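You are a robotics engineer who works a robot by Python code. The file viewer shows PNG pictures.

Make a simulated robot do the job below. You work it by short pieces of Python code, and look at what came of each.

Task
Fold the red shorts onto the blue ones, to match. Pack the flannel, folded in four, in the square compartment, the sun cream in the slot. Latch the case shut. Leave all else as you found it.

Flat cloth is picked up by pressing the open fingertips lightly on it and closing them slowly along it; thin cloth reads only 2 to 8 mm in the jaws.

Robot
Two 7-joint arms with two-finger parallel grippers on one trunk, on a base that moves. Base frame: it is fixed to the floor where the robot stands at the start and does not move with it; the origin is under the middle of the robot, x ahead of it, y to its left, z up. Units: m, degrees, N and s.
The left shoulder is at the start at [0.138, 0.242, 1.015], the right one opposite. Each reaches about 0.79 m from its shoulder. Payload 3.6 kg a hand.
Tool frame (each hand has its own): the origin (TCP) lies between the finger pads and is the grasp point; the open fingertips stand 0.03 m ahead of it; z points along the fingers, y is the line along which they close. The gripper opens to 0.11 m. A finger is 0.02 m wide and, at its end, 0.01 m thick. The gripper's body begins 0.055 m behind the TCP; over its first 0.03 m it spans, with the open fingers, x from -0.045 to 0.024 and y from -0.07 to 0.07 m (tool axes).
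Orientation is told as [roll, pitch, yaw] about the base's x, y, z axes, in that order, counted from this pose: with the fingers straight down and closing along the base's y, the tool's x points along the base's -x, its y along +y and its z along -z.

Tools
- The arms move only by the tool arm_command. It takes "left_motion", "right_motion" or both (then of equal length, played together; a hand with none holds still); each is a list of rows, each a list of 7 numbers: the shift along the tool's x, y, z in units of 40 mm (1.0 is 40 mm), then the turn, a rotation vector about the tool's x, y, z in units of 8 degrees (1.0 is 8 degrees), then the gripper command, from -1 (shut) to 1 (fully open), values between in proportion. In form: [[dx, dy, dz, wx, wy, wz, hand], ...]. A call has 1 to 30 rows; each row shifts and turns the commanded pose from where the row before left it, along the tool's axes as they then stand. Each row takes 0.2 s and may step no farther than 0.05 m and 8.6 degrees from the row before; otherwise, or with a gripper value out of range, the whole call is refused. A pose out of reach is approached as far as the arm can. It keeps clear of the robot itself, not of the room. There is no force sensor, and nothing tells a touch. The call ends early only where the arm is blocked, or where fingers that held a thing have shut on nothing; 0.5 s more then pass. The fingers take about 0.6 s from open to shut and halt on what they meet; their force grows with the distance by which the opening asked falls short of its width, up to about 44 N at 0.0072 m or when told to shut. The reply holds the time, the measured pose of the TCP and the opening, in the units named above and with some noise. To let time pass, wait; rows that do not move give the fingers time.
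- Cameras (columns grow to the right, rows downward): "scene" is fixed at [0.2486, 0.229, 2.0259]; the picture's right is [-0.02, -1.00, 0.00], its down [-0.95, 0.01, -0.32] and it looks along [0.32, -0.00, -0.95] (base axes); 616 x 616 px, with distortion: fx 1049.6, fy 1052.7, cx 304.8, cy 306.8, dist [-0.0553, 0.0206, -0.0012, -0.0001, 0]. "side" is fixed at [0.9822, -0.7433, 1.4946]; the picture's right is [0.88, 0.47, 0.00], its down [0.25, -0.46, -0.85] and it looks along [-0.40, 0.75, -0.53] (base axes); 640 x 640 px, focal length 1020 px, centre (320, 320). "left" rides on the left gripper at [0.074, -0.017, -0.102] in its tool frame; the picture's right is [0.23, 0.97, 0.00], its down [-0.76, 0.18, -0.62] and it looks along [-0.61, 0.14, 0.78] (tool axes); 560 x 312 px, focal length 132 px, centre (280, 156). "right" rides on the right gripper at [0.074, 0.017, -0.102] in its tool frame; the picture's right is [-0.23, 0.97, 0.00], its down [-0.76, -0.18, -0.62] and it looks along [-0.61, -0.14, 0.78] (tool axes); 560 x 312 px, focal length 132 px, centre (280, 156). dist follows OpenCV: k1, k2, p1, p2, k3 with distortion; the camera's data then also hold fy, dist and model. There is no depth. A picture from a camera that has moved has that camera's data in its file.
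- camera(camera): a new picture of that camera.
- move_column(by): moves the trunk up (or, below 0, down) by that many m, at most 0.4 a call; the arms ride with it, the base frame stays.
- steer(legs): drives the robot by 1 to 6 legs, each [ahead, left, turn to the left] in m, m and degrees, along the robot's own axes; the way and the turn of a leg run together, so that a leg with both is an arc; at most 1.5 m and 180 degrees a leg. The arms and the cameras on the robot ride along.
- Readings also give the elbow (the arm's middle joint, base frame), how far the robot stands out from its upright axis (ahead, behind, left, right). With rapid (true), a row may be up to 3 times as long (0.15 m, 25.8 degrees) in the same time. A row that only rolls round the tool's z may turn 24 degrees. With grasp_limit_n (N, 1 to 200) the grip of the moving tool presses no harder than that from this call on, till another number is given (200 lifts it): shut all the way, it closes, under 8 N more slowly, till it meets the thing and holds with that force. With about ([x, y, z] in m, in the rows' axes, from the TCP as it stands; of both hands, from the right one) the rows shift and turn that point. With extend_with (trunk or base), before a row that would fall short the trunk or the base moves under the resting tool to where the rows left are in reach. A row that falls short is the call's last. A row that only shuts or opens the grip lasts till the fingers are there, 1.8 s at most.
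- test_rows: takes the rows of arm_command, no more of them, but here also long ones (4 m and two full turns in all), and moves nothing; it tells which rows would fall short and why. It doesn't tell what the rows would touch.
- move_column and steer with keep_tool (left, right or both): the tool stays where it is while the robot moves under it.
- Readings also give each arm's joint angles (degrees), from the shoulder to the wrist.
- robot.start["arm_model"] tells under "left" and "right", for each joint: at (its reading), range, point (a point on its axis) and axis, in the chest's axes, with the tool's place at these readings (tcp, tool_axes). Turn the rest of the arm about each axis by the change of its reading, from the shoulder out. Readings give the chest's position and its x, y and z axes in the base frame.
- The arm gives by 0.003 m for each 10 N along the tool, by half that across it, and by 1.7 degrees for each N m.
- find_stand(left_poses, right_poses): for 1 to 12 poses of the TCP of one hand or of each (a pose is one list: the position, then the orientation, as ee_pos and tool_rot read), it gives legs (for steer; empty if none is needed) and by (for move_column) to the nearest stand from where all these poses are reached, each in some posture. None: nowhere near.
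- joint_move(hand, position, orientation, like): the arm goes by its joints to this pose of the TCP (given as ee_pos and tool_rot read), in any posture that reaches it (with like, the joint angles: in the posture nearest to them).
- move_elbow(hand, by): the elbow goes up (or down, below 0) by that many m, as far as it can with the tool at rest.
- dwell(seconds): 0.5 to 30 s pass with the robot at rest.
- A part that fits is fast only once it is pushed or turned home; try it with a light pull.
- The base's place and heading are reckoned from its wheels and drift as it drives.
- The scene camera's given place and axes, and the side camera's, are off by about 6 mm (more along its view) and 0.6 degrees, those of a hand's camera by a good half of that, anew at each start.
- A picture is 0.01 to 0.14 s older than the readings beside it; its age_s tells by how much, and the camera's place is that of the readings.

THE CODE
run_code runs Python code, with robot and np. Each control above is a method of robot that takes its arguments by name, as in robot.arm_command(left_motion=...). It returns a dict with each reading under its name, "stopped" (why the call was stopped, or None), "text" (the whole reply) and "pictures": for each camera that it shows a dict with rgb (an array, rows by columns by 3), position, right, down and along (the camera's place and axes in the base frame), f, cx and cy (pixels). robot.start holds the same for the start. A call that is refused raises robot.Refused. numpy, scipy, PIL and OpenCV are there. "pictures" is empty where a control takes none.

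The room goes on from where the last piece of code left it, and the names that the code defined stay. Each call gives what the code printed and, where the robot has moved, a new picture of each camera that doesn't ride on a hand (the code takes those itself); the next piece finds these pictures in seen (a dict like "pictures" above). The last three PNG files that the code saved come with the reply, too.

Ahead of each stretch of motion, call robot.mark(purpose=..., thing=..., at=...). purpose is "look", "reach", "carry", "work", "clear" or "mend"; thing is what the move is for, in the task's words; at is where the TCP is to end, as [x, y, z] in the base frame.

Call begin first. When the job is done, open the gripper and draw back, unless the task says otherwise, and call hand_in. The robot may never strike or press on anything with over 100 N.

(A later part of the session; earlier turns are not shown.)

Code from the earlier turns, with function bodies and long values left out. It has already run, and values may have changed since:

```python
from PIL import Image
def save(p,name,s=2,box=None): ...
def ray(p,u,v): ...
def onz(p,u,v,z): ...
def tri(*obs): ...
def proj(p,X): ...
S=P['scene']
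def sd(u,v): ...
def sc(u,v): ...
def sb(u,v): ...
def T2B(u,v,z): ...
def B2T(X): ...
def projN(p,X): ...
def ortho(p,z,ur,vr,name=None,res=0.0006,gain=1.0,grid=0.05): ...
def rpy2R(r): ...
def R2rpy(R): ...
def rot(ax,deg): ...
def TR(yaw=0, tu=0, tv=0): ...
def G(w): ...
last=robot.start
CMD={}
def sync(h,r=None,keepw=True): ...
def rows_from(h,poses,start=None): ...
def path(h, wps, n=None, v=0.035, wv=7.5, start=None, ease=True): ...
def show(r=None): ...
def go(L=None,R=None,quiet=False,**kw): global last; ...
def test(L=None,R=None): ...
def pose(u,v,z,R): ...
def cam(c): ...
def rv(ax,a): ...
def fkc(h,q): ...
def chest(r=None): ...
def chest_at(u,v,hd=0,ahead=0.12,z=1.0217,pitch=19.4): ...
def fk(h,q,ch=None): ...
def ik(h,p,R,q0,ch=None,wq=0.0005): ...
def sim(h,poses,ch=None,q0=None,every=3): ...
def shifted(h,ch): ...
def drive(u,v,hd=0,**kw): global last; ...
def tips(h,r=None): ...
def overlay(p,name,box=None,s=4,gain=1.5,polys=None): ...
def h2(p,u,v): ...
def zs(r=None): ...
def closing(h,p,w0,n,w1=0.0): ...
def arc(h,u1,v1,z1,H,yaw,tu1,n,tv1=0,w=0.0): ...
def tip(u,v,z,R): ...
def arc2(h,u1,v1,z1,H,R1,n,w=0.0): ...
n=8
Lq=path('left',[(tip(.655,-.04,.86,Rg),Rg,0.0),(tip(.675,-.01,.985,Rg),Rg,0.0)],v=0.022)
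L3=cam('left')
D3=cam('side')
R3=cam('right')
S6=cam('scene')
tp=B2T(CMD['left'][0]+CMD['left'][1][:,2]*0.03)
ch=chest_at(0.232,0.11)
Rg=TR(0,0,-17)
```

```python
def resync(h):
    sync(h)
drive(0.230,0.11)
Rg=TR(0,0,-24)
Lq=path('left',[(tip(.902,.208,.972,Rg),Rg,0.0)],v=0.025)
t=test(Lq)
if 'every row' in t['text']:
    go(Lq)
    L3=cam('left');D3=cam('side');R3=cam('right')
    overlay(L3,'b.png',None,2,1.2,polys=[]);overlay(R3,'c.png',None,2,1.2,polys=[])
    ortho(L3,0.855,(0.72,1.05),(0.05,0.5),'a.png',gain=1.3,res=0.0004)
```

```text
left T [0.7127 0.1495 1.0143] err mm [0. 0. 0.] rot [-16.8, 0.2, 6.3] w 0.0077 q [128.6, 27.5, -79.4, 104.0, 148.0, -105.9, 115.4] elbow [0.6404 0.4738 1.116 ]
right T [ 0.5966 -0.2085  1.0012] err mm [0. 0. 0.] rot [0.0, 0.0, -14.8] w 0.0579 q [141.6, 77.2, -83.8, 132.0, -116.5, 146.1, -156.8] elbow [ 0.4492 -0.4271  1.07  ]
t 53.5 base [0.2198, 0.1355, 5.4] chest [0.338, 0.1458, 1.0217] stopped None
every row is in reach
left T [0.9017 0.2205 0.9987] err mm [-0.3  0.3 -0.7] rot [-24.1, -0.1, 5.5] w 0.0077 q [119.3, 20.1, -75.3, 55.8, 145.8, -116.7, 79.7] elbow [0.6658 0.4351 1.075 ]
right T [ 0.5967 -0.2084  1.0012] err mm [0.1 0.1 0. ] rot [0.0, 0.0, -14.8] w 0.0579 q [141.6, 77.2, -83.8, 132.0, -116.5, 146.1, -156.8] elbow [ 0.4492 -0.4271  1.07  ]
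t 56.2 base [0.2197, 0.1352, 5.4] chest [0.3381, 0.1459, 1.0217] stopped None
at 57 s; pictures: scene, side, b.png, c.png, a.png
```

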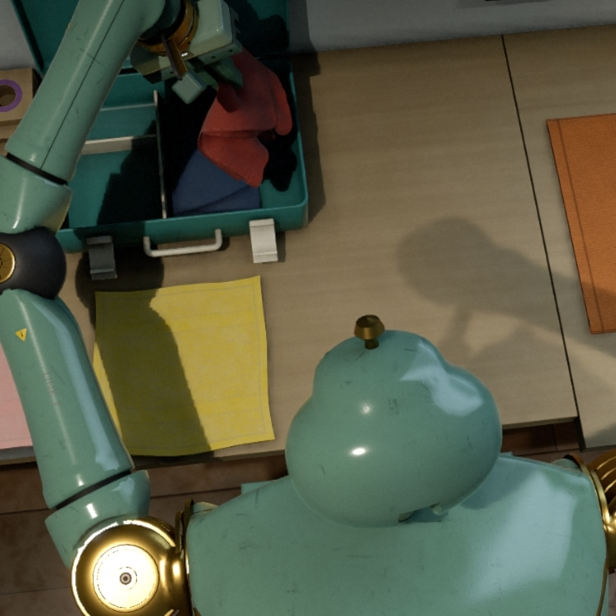

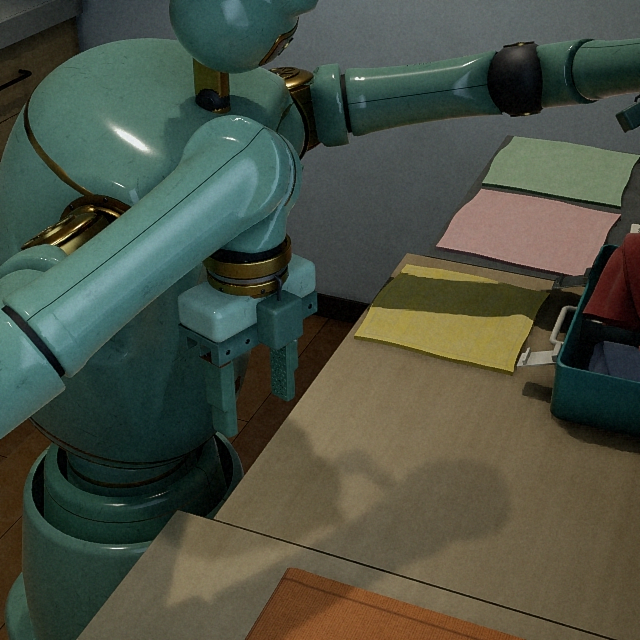

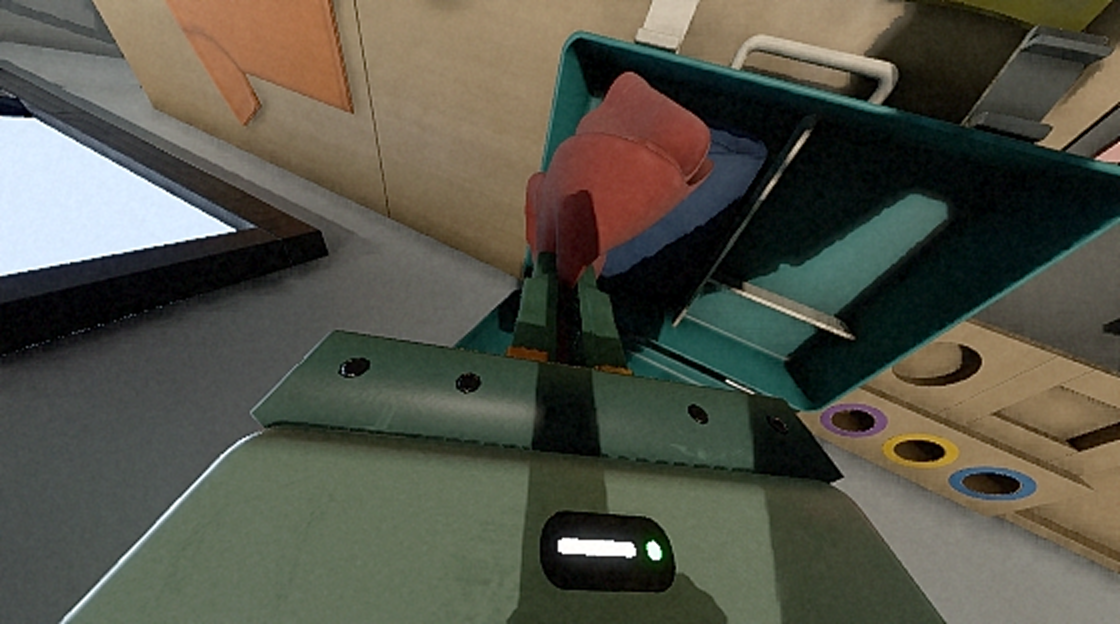

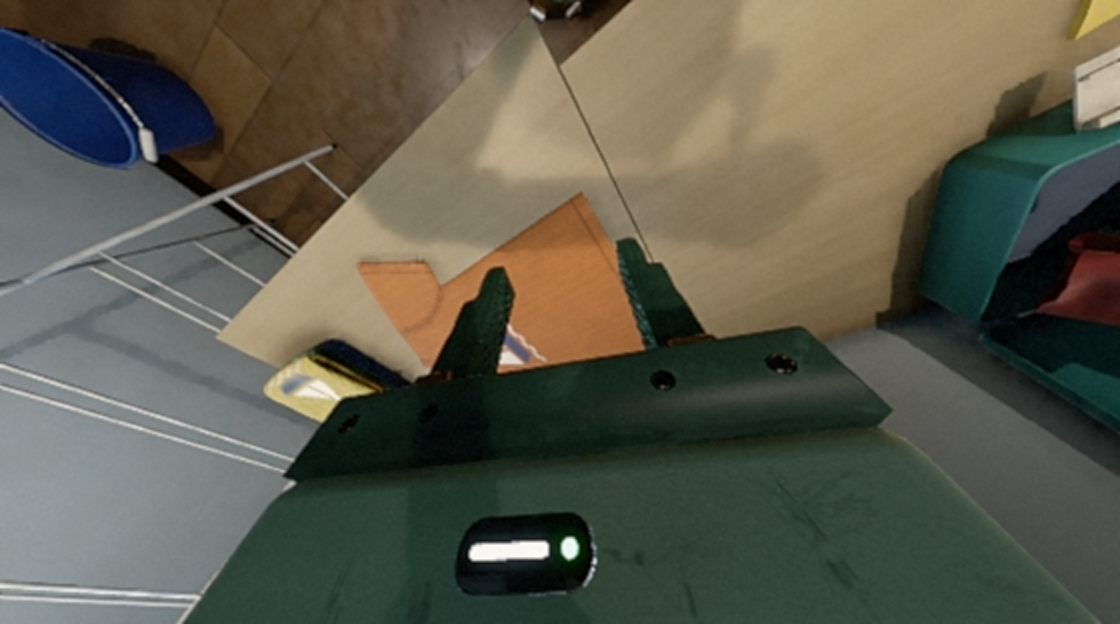

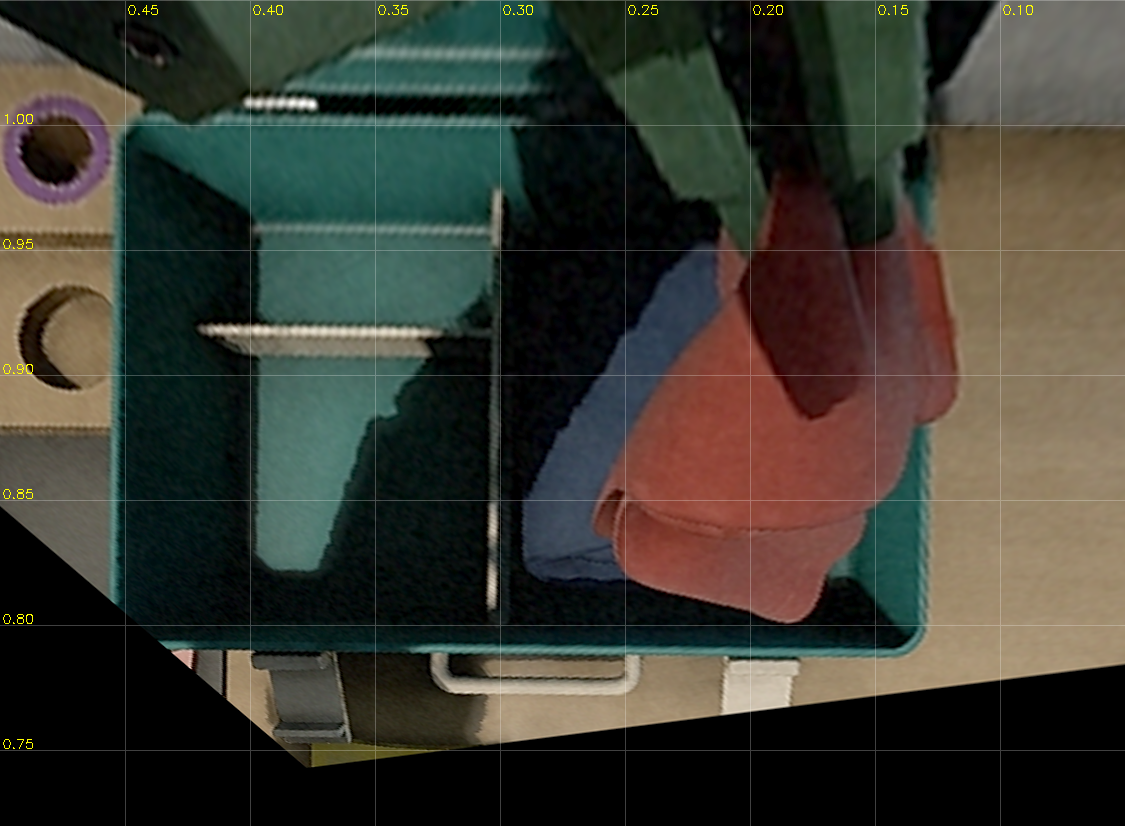

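```python
Ra=TR(0,0,-27);Rb=TR(0,0,-29)
Lq=path('left',[(tip(.902,.217,.93,Ra),Ra,0),(tip(.902,.217,.885,Rb),Rb,0),(tip(.902,.238,.857,Rb),Rb,0),(tip(.902,.256,.834,Rb),Rb,0),(tip(.902,.257,.818,Ra),Ra,0)],v=0.014)
t=test(Lq)
if 'every row' in t['text']:
    go(Lq)
    L3=cam('left');D3=cam('side');S6=cam('scene')
    overlay(L3,'b.png',None,2,1.5,polys=[]);overlay(S6,'c.png',(130,40,330,260),5,1.6,polys=[])
    overlay(D3,'a.png',(520,230,640,440),5,1.8,polys=[])
```

```text
every row is in reach
left T [0.9024 0.2701 0.8447] err mm [ 0.4 -0.5 -0. ] rot [-26.9, 0.1, 5.5] w 0.0077 q [99.8, 30.8, -71.7, 66.8, 130.5, -100.7, 65.2] elbow [0.6481 0.491  0.9771]
right T [ 0.5966 -0.2085  1.0012] err mm [0. 0. 0.] rot [0.0, 0.0, -14.8] w 0.0579 q [141.6, 77.2, -83.8, 132.0, -116.5, 146.1, -156.8] elbow [ 0.4492 -0.4271  1.07  ]
t 60.3 base [0.2197, 0.1352, 5.4] chest [0.338, 0.1458, 1.0217] stopped None
at 60 s; pictures: scene, side, b.png, c.png, a.png
```

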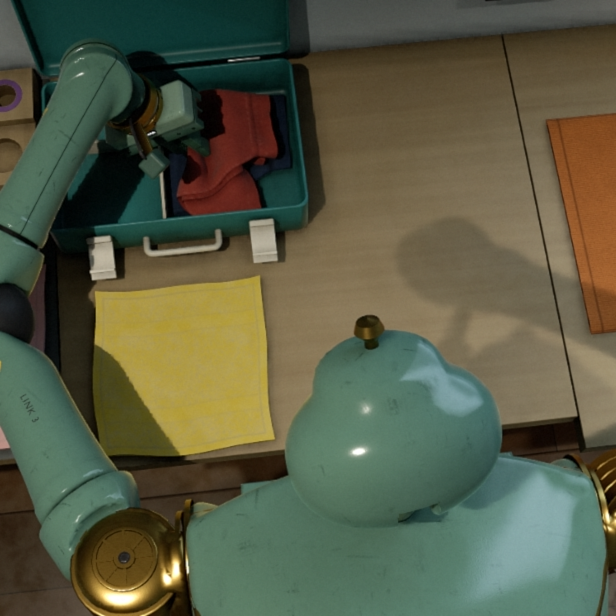

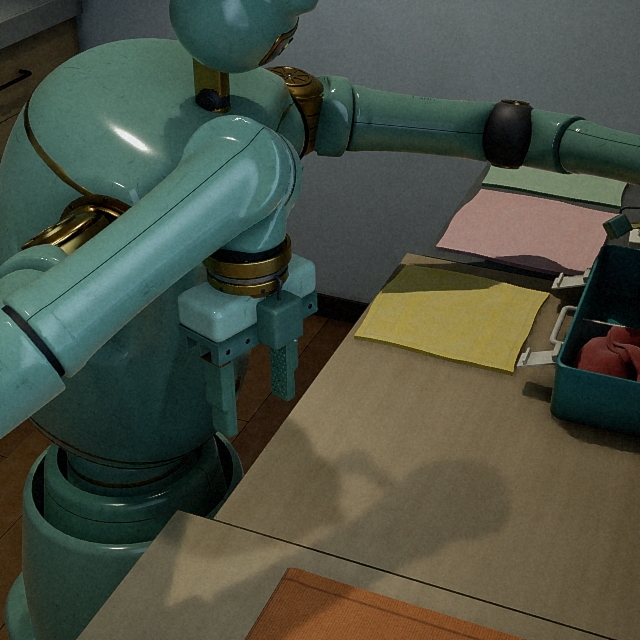

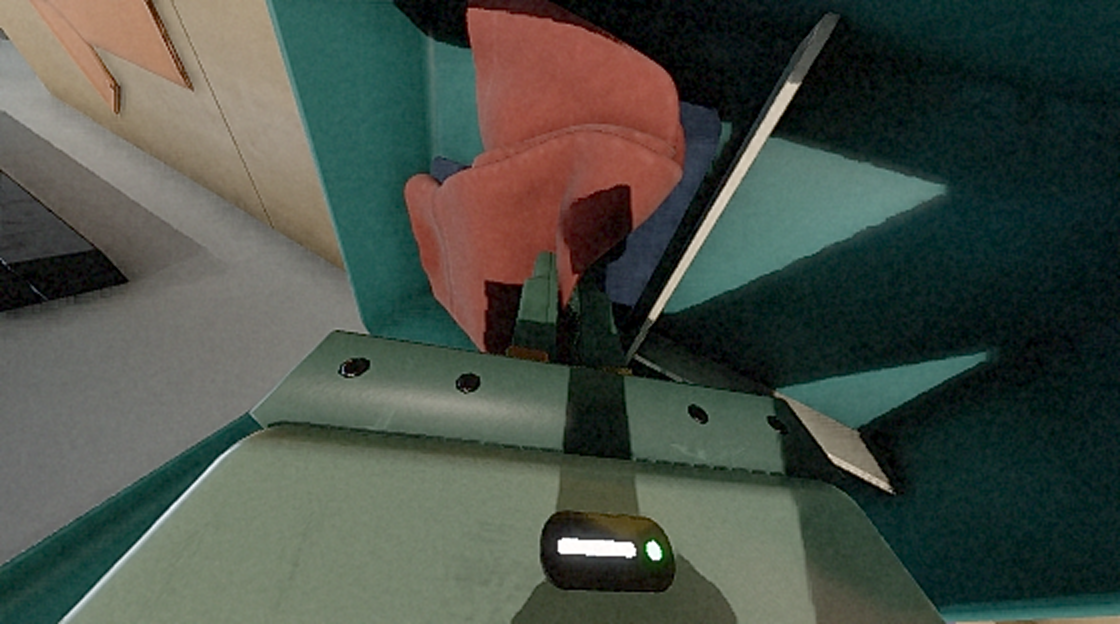

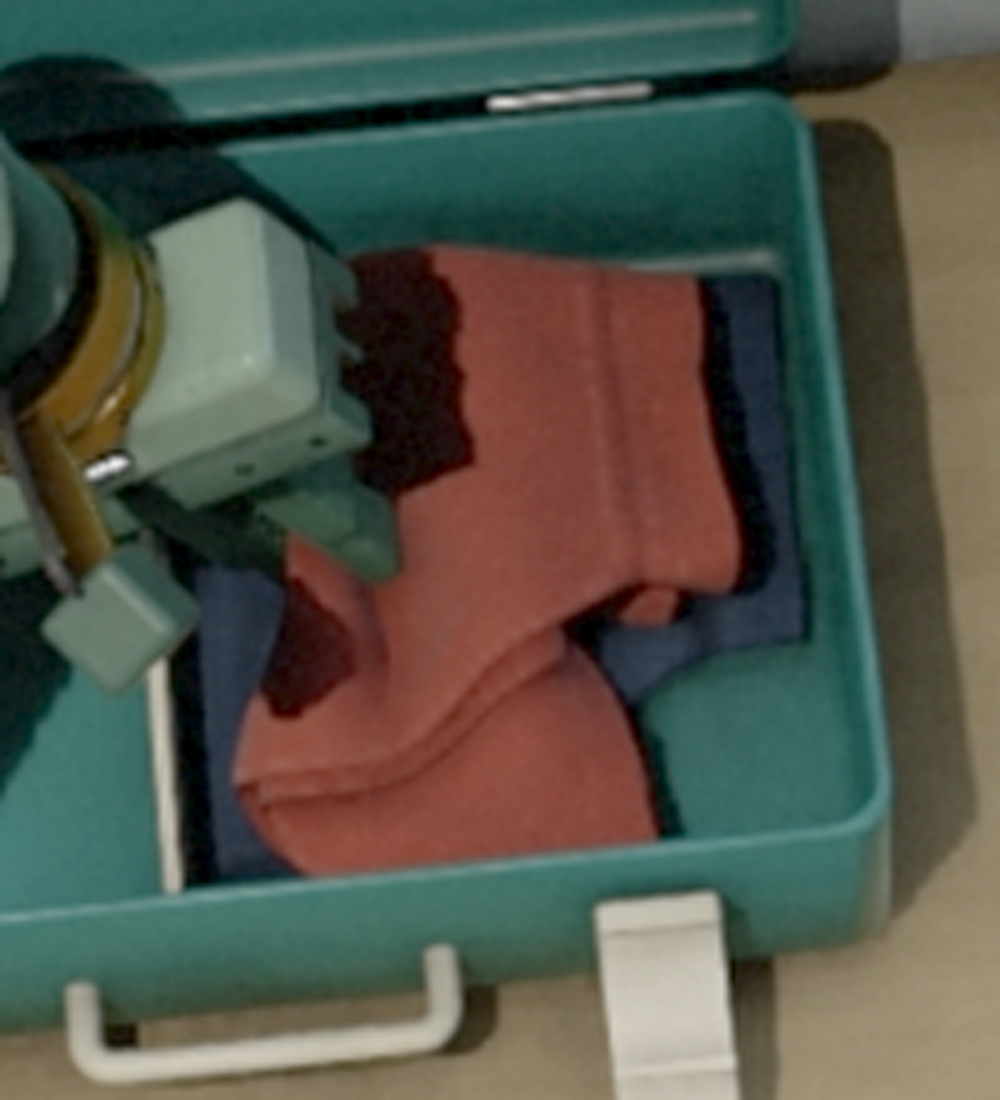

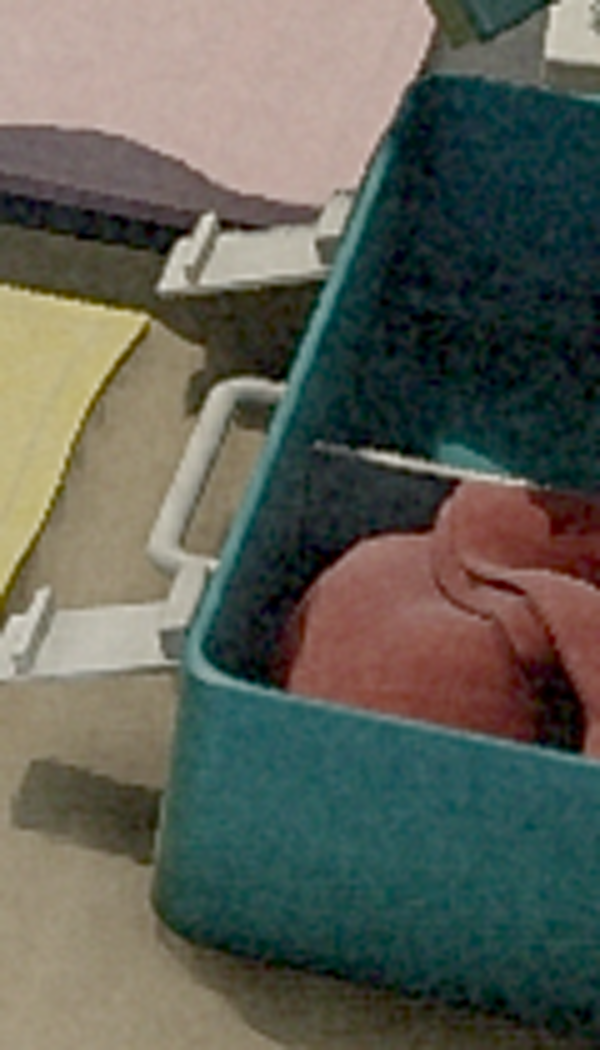

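```python
robot.mark(purpose='clear',thing='red shorts',at=[float(x) for x in T2B(0.83,0.305,0.94)])
Ra=TR(0,0,-24);Rb=TR(0,0,-10);Rc=TR(0,0,0)
Lq=path('left',[(tip(.902,.262,.816,Ra),Ra,0.0),(tip(.902,.272,.819,TR(0,0,-20)),TR(0,0,-20),.022),(tip(.902,.288,.827,Rb),Rb,.024),(tip(.902,.312,.830,Rc),Rc,.024),(tip(.897,.318,.87,Rc),Rc,.03)],n=11,ease=False)
Lq2=path('left',[(T2B(.87,.315,.935),TR(-25),.04),(T2B(.825,.305,.94),TR(-90),.05)],n=13,start=Lq[-1])
t=test(Lq+Lq2)
if 'every row' in t['text']:
    go(Lq+Lq2)
    L3=cam('left');D3=cam('side');S6=cam('scene')
    overlay(L3,'b.png',None,2,1.3,polys=[]);overlay(S6,'c.png',(130,40,330,260),5,1.6,polys=[])
```

```text
every row is in reach
left T [0.825  0.305  0.9401] err mm [0.  0.  0.1] rot [0.1, -0.2, -84.6] w 0.0502 q [112.4, 34.7, -73.4, 88.0, 145.0, -138.6, 16.8] elbow [0.6396 0.509  1.0391]
right T [ 0.5965 -0.2085  1.0013] err mm [-0.1  0.   0.1] rot [0.0, 0.0, -14.8] w 0.0579 q [141.5, 77.2, -83.8, 132.0, -116.5, 146.0, -156.8] elbow [ 0.4492 -0.4271  1.07  ]
t 65.7 base [0.2197, 0.1352, 5.4] chest [0.3378, 0.1458, 1.022] stopped None
at 66 s; pictures: scene, side, b.png, c.png
```

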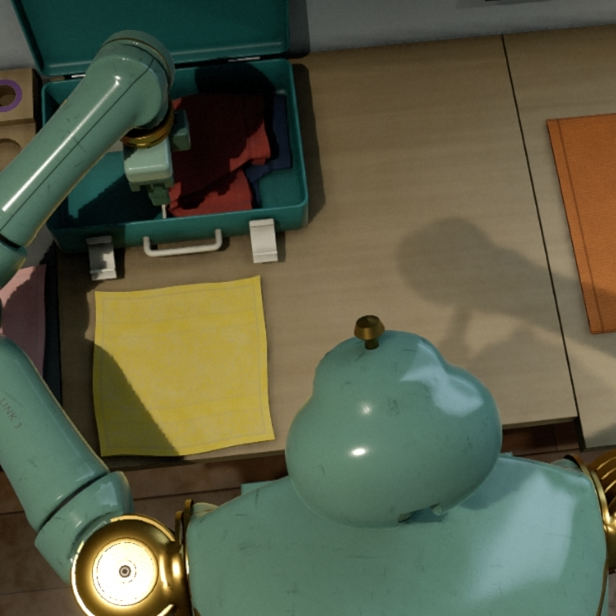

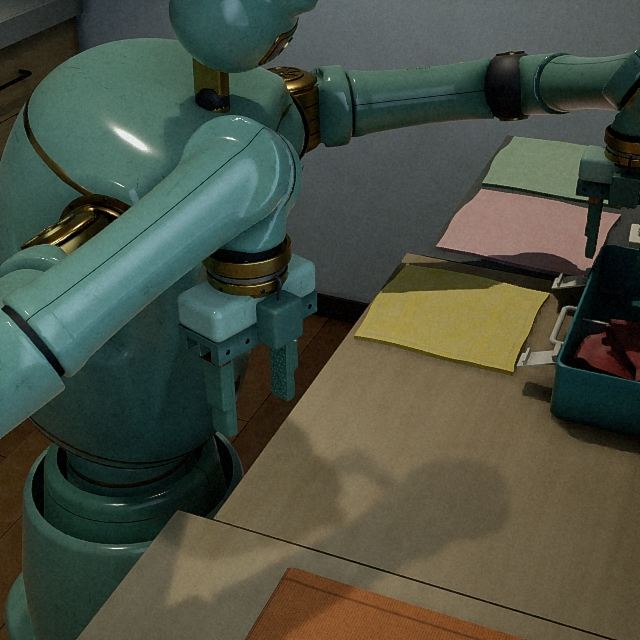

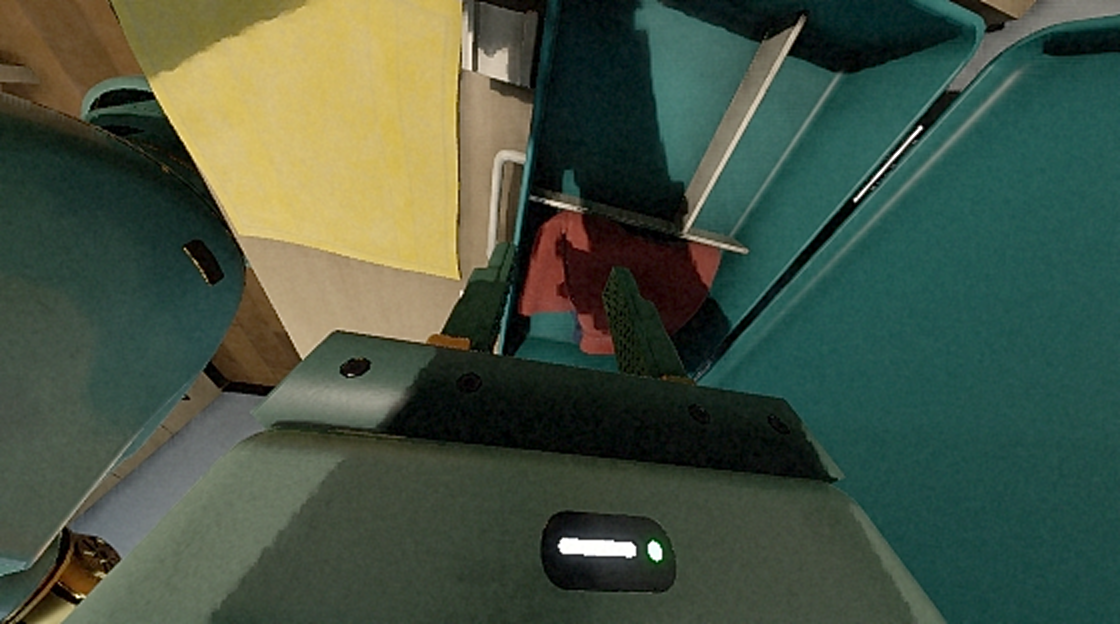

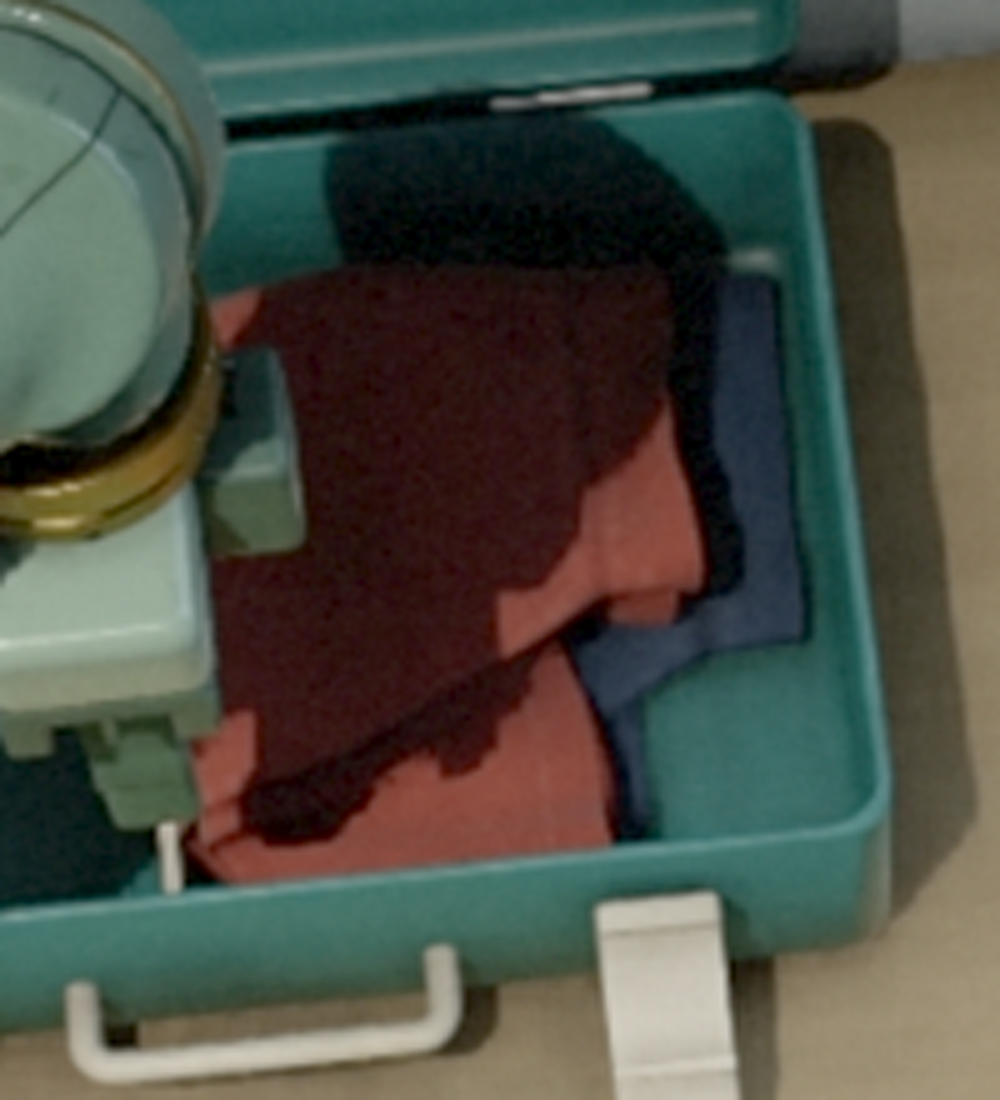

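```python
a=ortho(S6,0.812,(0.77,1.02),(0.11,0.36),None,gain=2.0,res=0.0004)
b=ortho(S,0.795,(0.77,1.02),(0.11,0.36),None,gain=2.0,res=0.0004)
Image.fromarray(np.hstack([a,b])).save('a.png')
overlay(L3,'b.png',(240,80,390,190),7,2.0,polys=[])
overlay(D3,'c.png',(540,280,640,420),7,2.0,polys=[])
```

```text
at 66 s; pictures: a.png, b.png, c.png
```

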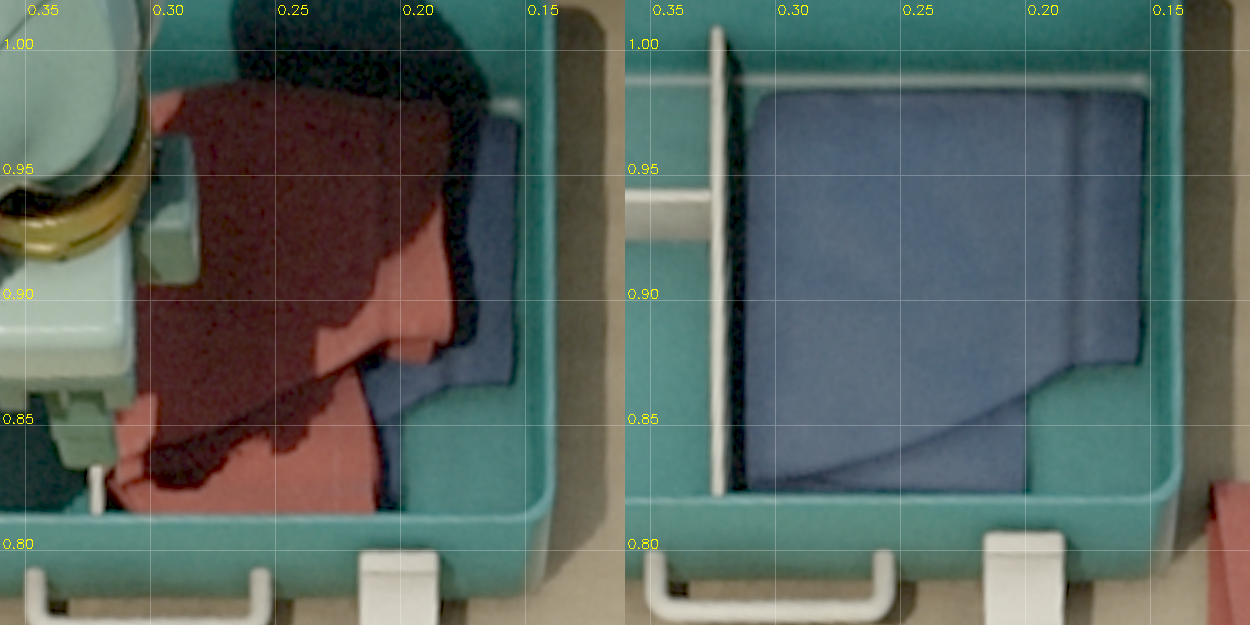

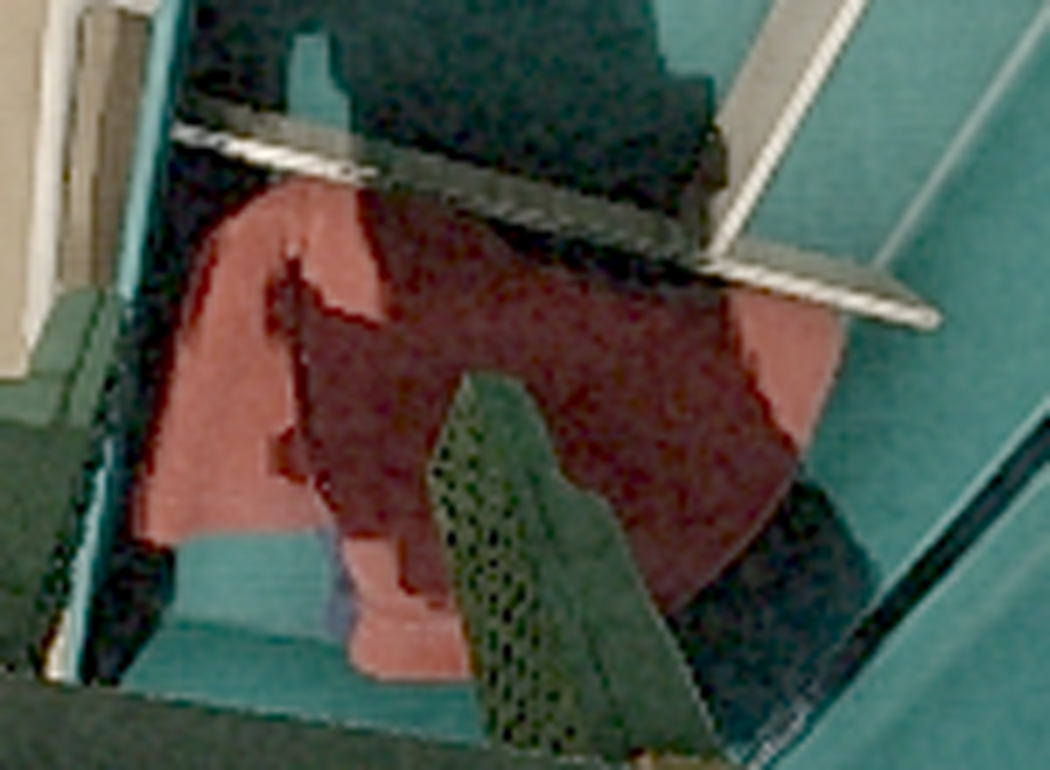

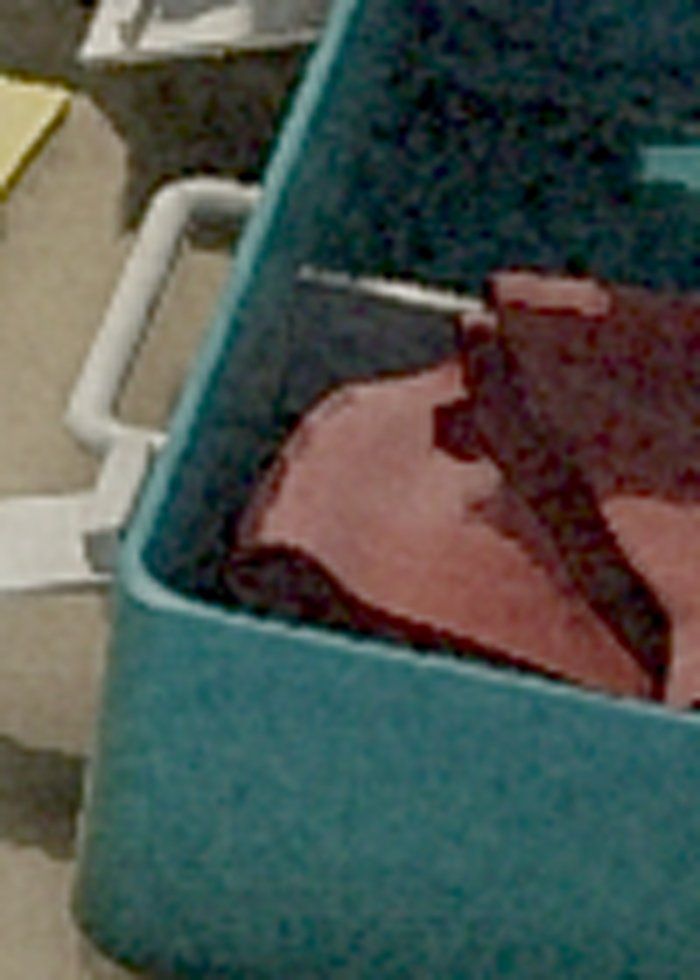

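```python
robot.mark(purpose='work',thing='red shorts',at=[float(x) for x in T2B(0.917,0.196,0.838)])
Rg=TR(-90)
Lq=path('left',[(tip(.905,.235,.885,Rg),Rg,.05),(tip(.917,.220,.84,Rg),Rg,.05),(tip(.917,.218,.807,Rg),Rg,.05)],n=9)
t=test(Lq)
go(Lq,quiet=True);print(zs())
z=0.807
while zs()[0]<1.3 and z>0.798:
    z-=0.003;go(path('left',[(tip(.917,.218,z,Rg),Rg,.05)],n=1),quiet=True);print(z,zs())
zm=last['left_ee_pos'][2]-0.03;print('contact',zm)
go(path('left',[(tip(.917,.196,zm-0.0005,Rg),Rg,.05)],n=5))
L3=cam('left');S6=cam('scene')
overlay(L3,'b.png',None,2,1.6,polys=[]);overlay(S6,'c.png',(130,40,330,260),5,1.6,polys=[])
```

```text
every row is in reach
[np.float64(4.6), np.float64(0.1)]
contact 0.8116
left T [0.9166 0.1953 0.8415] err mm [-0.4 -0.7  0.4] rot [0.1, 0.0, -84.7] w 0.0493 q [102.0, 5.6, -67.7, 49.1, 114.5, -126.0, -5.6] elbow [0.6805 0.3583 0.9871]
right T [ 0.5963 -0.2087  1.0014] err mm [-0.2 -0.2  0.2] rot [0.0, 0.0, -14.8] w 0.0579 q [141.5, 77.2, -83.8, 132.0, -116.5, 146.1, -156.8] elbow [ 0.4492 -0.4271  1.07  ]
t 69.5 base [0.2197, 0.1352, 5.4] chest [0.3379, 0.1455, 1.0218] stopped None
at 70 s; pictures: scene, side, b.png, c.png
```

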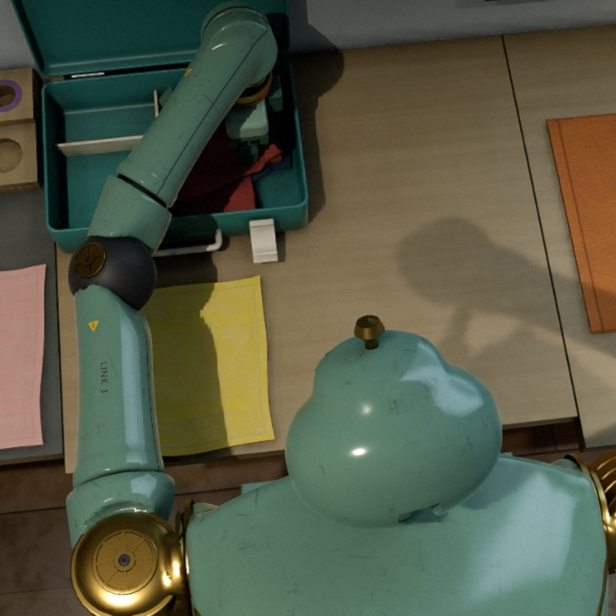

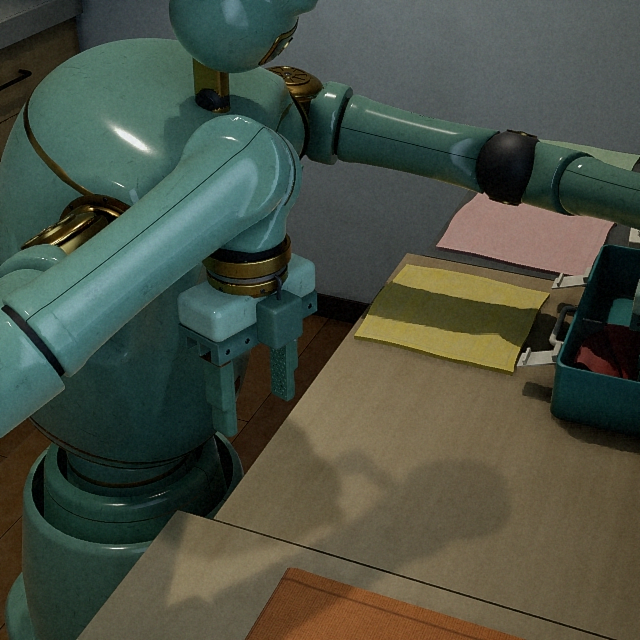

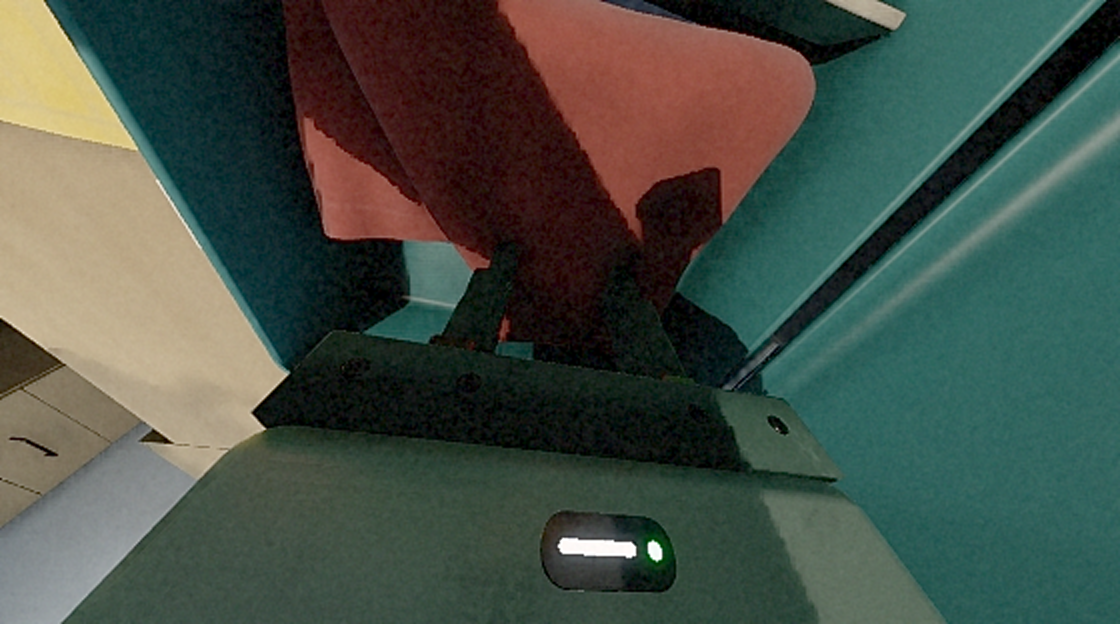

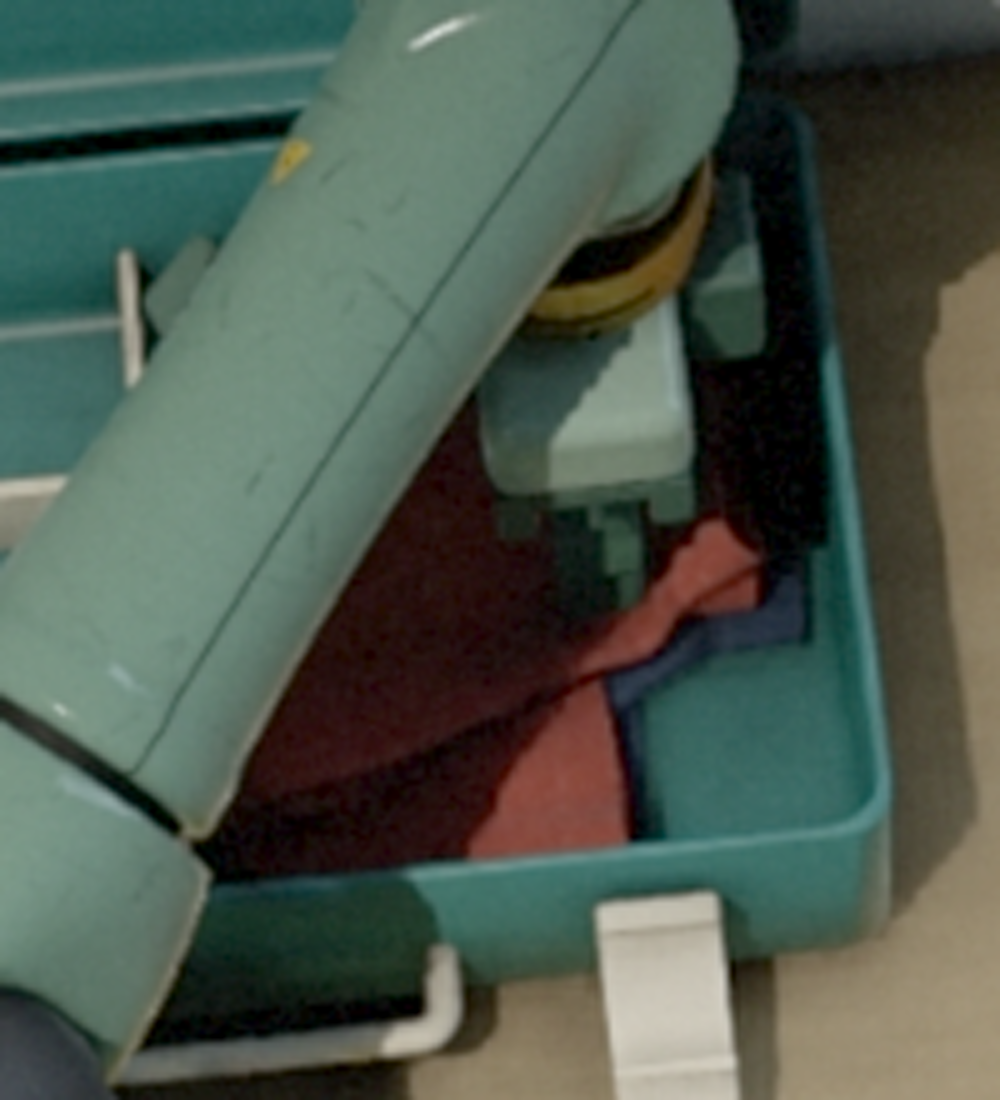

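```python
robot.mark(purpose='clear',thing='red shorts',at=[float(x) for x in T2B(0.82,0.30,0.925)])
Rg=TR(-90)
go(path('left',[(tip(.915,.196,.86,Rg),Rg,.05),(tip(.885,.235,.897,Rg),Rg,.05),(tip(.818,.30,.895,Rg),Rg,.05)],v=0.028),quiet=True)
robot.mark(purpose='reach',thing='flannel',at=[float(x) for x in T2B(0.71,0.305,0.815)])
drive(0.12,0.115)
L3=cam('left');S6=cam('scene');D3=cam('side')
a=ortho(S6,0.815,(0.77,1.02),(0.11,0.36),None,gain=1.6,res=0.0004)
b=ortho(S,0.795,(0.77,1.02),(0.11,0.36),None,gain=1.6,res=0.0004)
Image.fromarray(np.hstack([a,b])).save('a.png')
overlay(L3,'b.png',None,2,1.3,polys=[])
ortho(L3,0.788,(0.48,0.83),(0.13,0.5),'c.png',gain=1.0,res=0.0004)
```

```text
left T [0.706  0.3026 0.9248] err mm [0. 0. 0.] rot [-0.2, 0.0, -84.5] w 0.0493 q [110.0, 34.9, -72.5, 90.7, 143.5, -138.2, 18.5] elbow [0.5275 0.5127 1.0269]
right T [ 0.4858 -0.2059  1.0012] err mm [0. 0. 0.] rot [0.0, 0.0, -14.6] w 0.0579 q [141.6, 77.2, -83.8, 132.0, -116.5, 146.2, -156.8] elbow [ 0.3387 -0.4244  1.07  ]
t 73.6 base [0.1065, 0.1235, 5.7] chest [0.227, 0.1371, 1.0214] stopped None
at 74 s; pictures: scene, side, a.png, b.png, c.png
```

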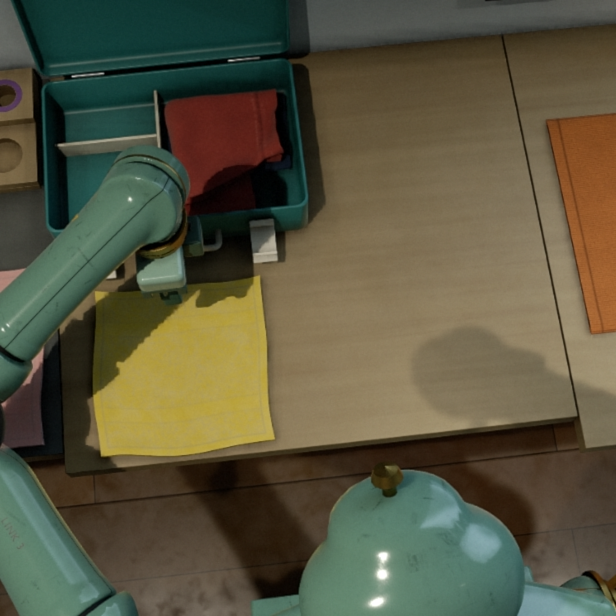

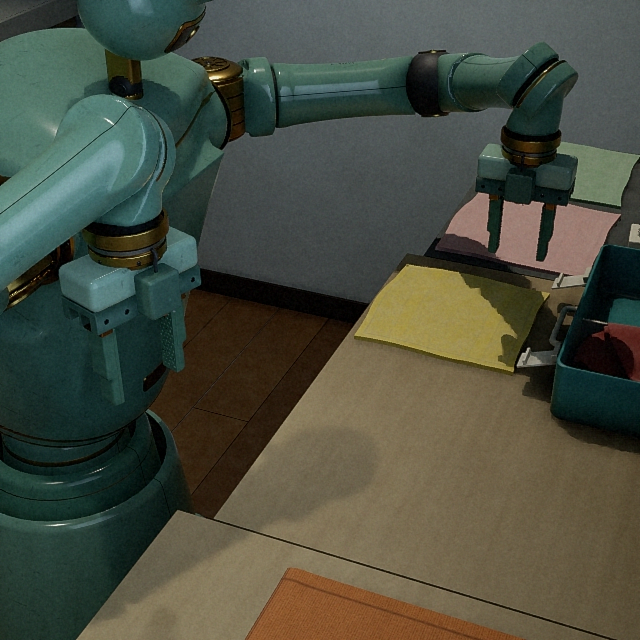

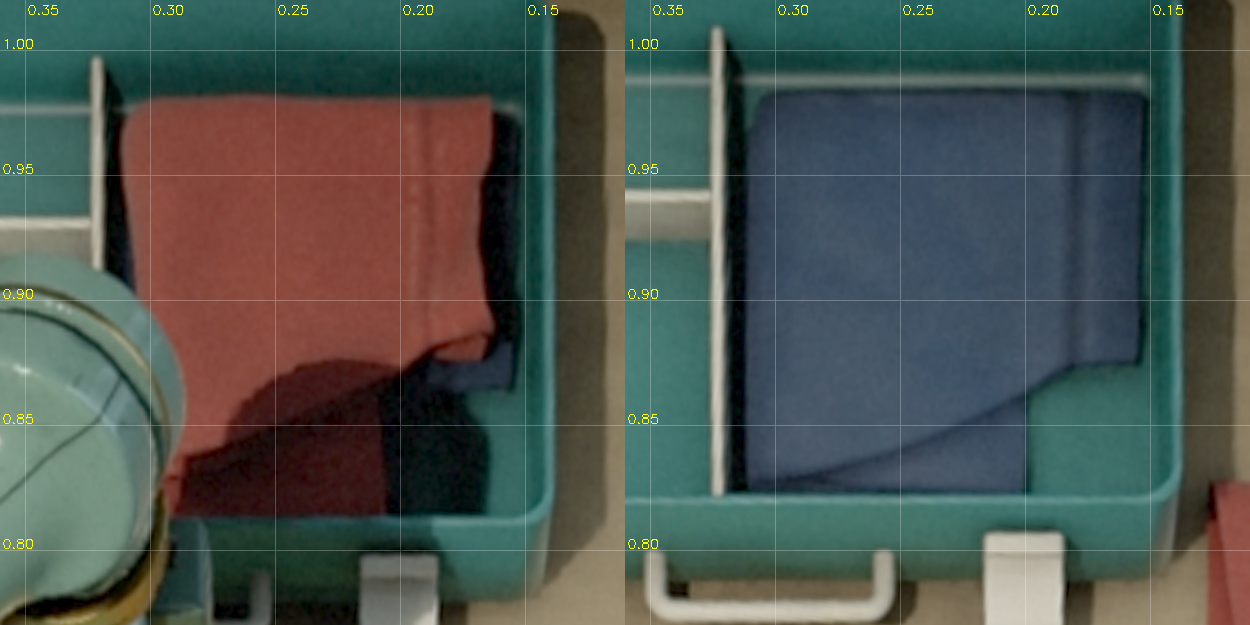

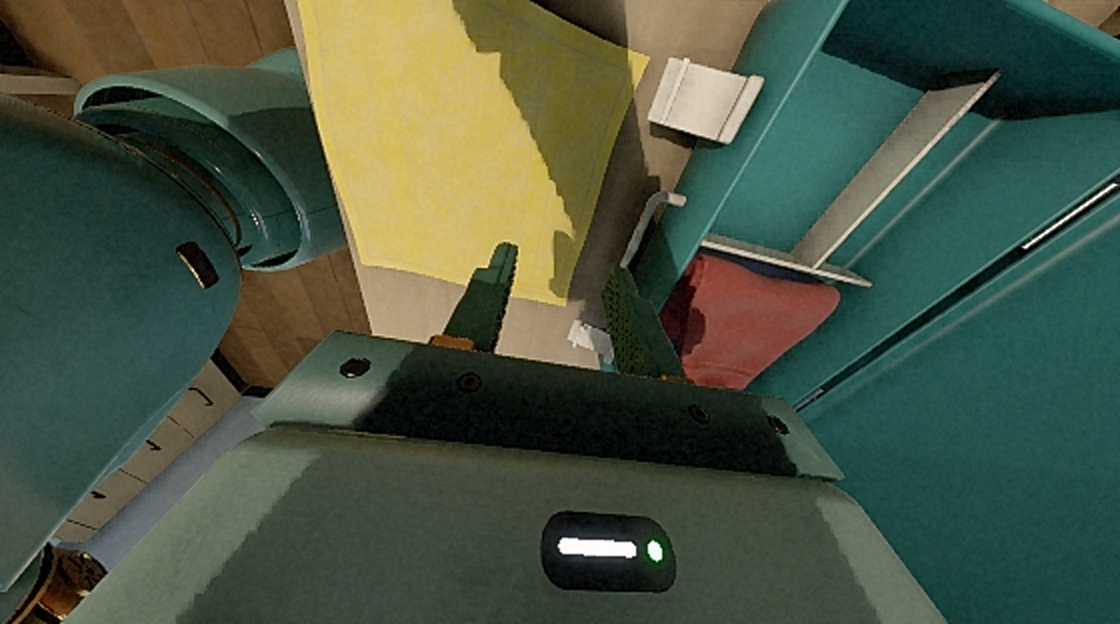

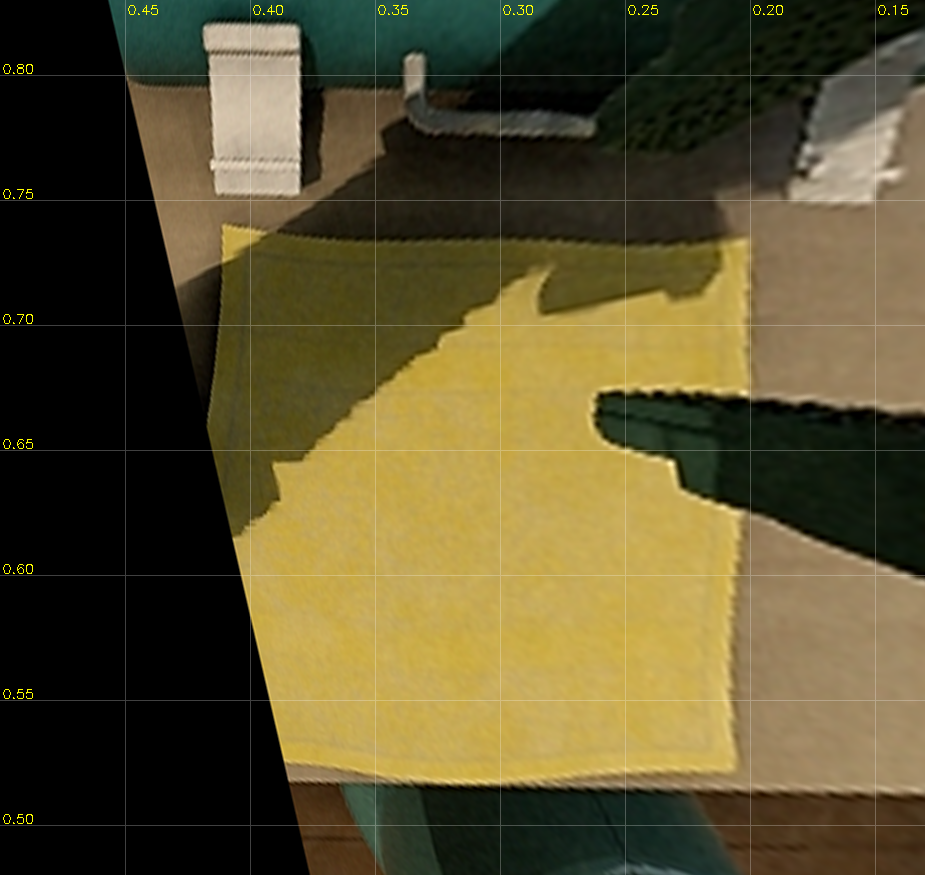

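```python
Rg=TR(-90,-2)
go(path('left',[(tip(.710,.308,.83,Rg),Rg,.054),(tip(.711,.308,.786,Rg),Rg,.054)],n=7),quiet=True);print(zs())
z=0.786
while zs()[0]<2.2 and z>0.775:
    z-=0.003;go(path('left',[(tip(.711,.308,z,Rg),Rg,.054)],n=1),quiet=True);print(z,zs())
show()
L3=cam('left');D3=cam('side')
overlay(D3,'a.png',(400,200,620,400),5,polys=[])
overlay(L3,'b.png',(130,0,430,200),4,1.4,polys=[])
```

```text
[np.float64(0.6), np.float64(0.2)]
0.783 [np.float64(1.5), np.float64(0.3)]
0.78 [np.float64(4.0), np.float64(0.3)]
left T [0.7119 0.3078 0.814 ] err mm [-0.2 -0.2  4. ] rot [-2.0, 0.0, -84.5] w 0.055 q [92.4, 34.4, -66.9, 90.5, 125.3, -131.3, 9.8] elbow [0.5205 0.5114 0.946 ]
right T [ 0.4854 -0.2061  1.0015] err mm [-0.4 -0.2  0.3] rot [0.0, 0.0, -14.6] w 0.0579 q [141.6, 77.2, -83.8, 132.0, -116.5, 146.2, -156.8] elbow [ 0.3398 -0.4245  1.0699]
t 76.3 base [0.1068, 0.1235, 5.7] chest [0.2266, 0.1369, 1.0215] stopped None
at 76 s; pictures: scene, side, a.png, b.png
```

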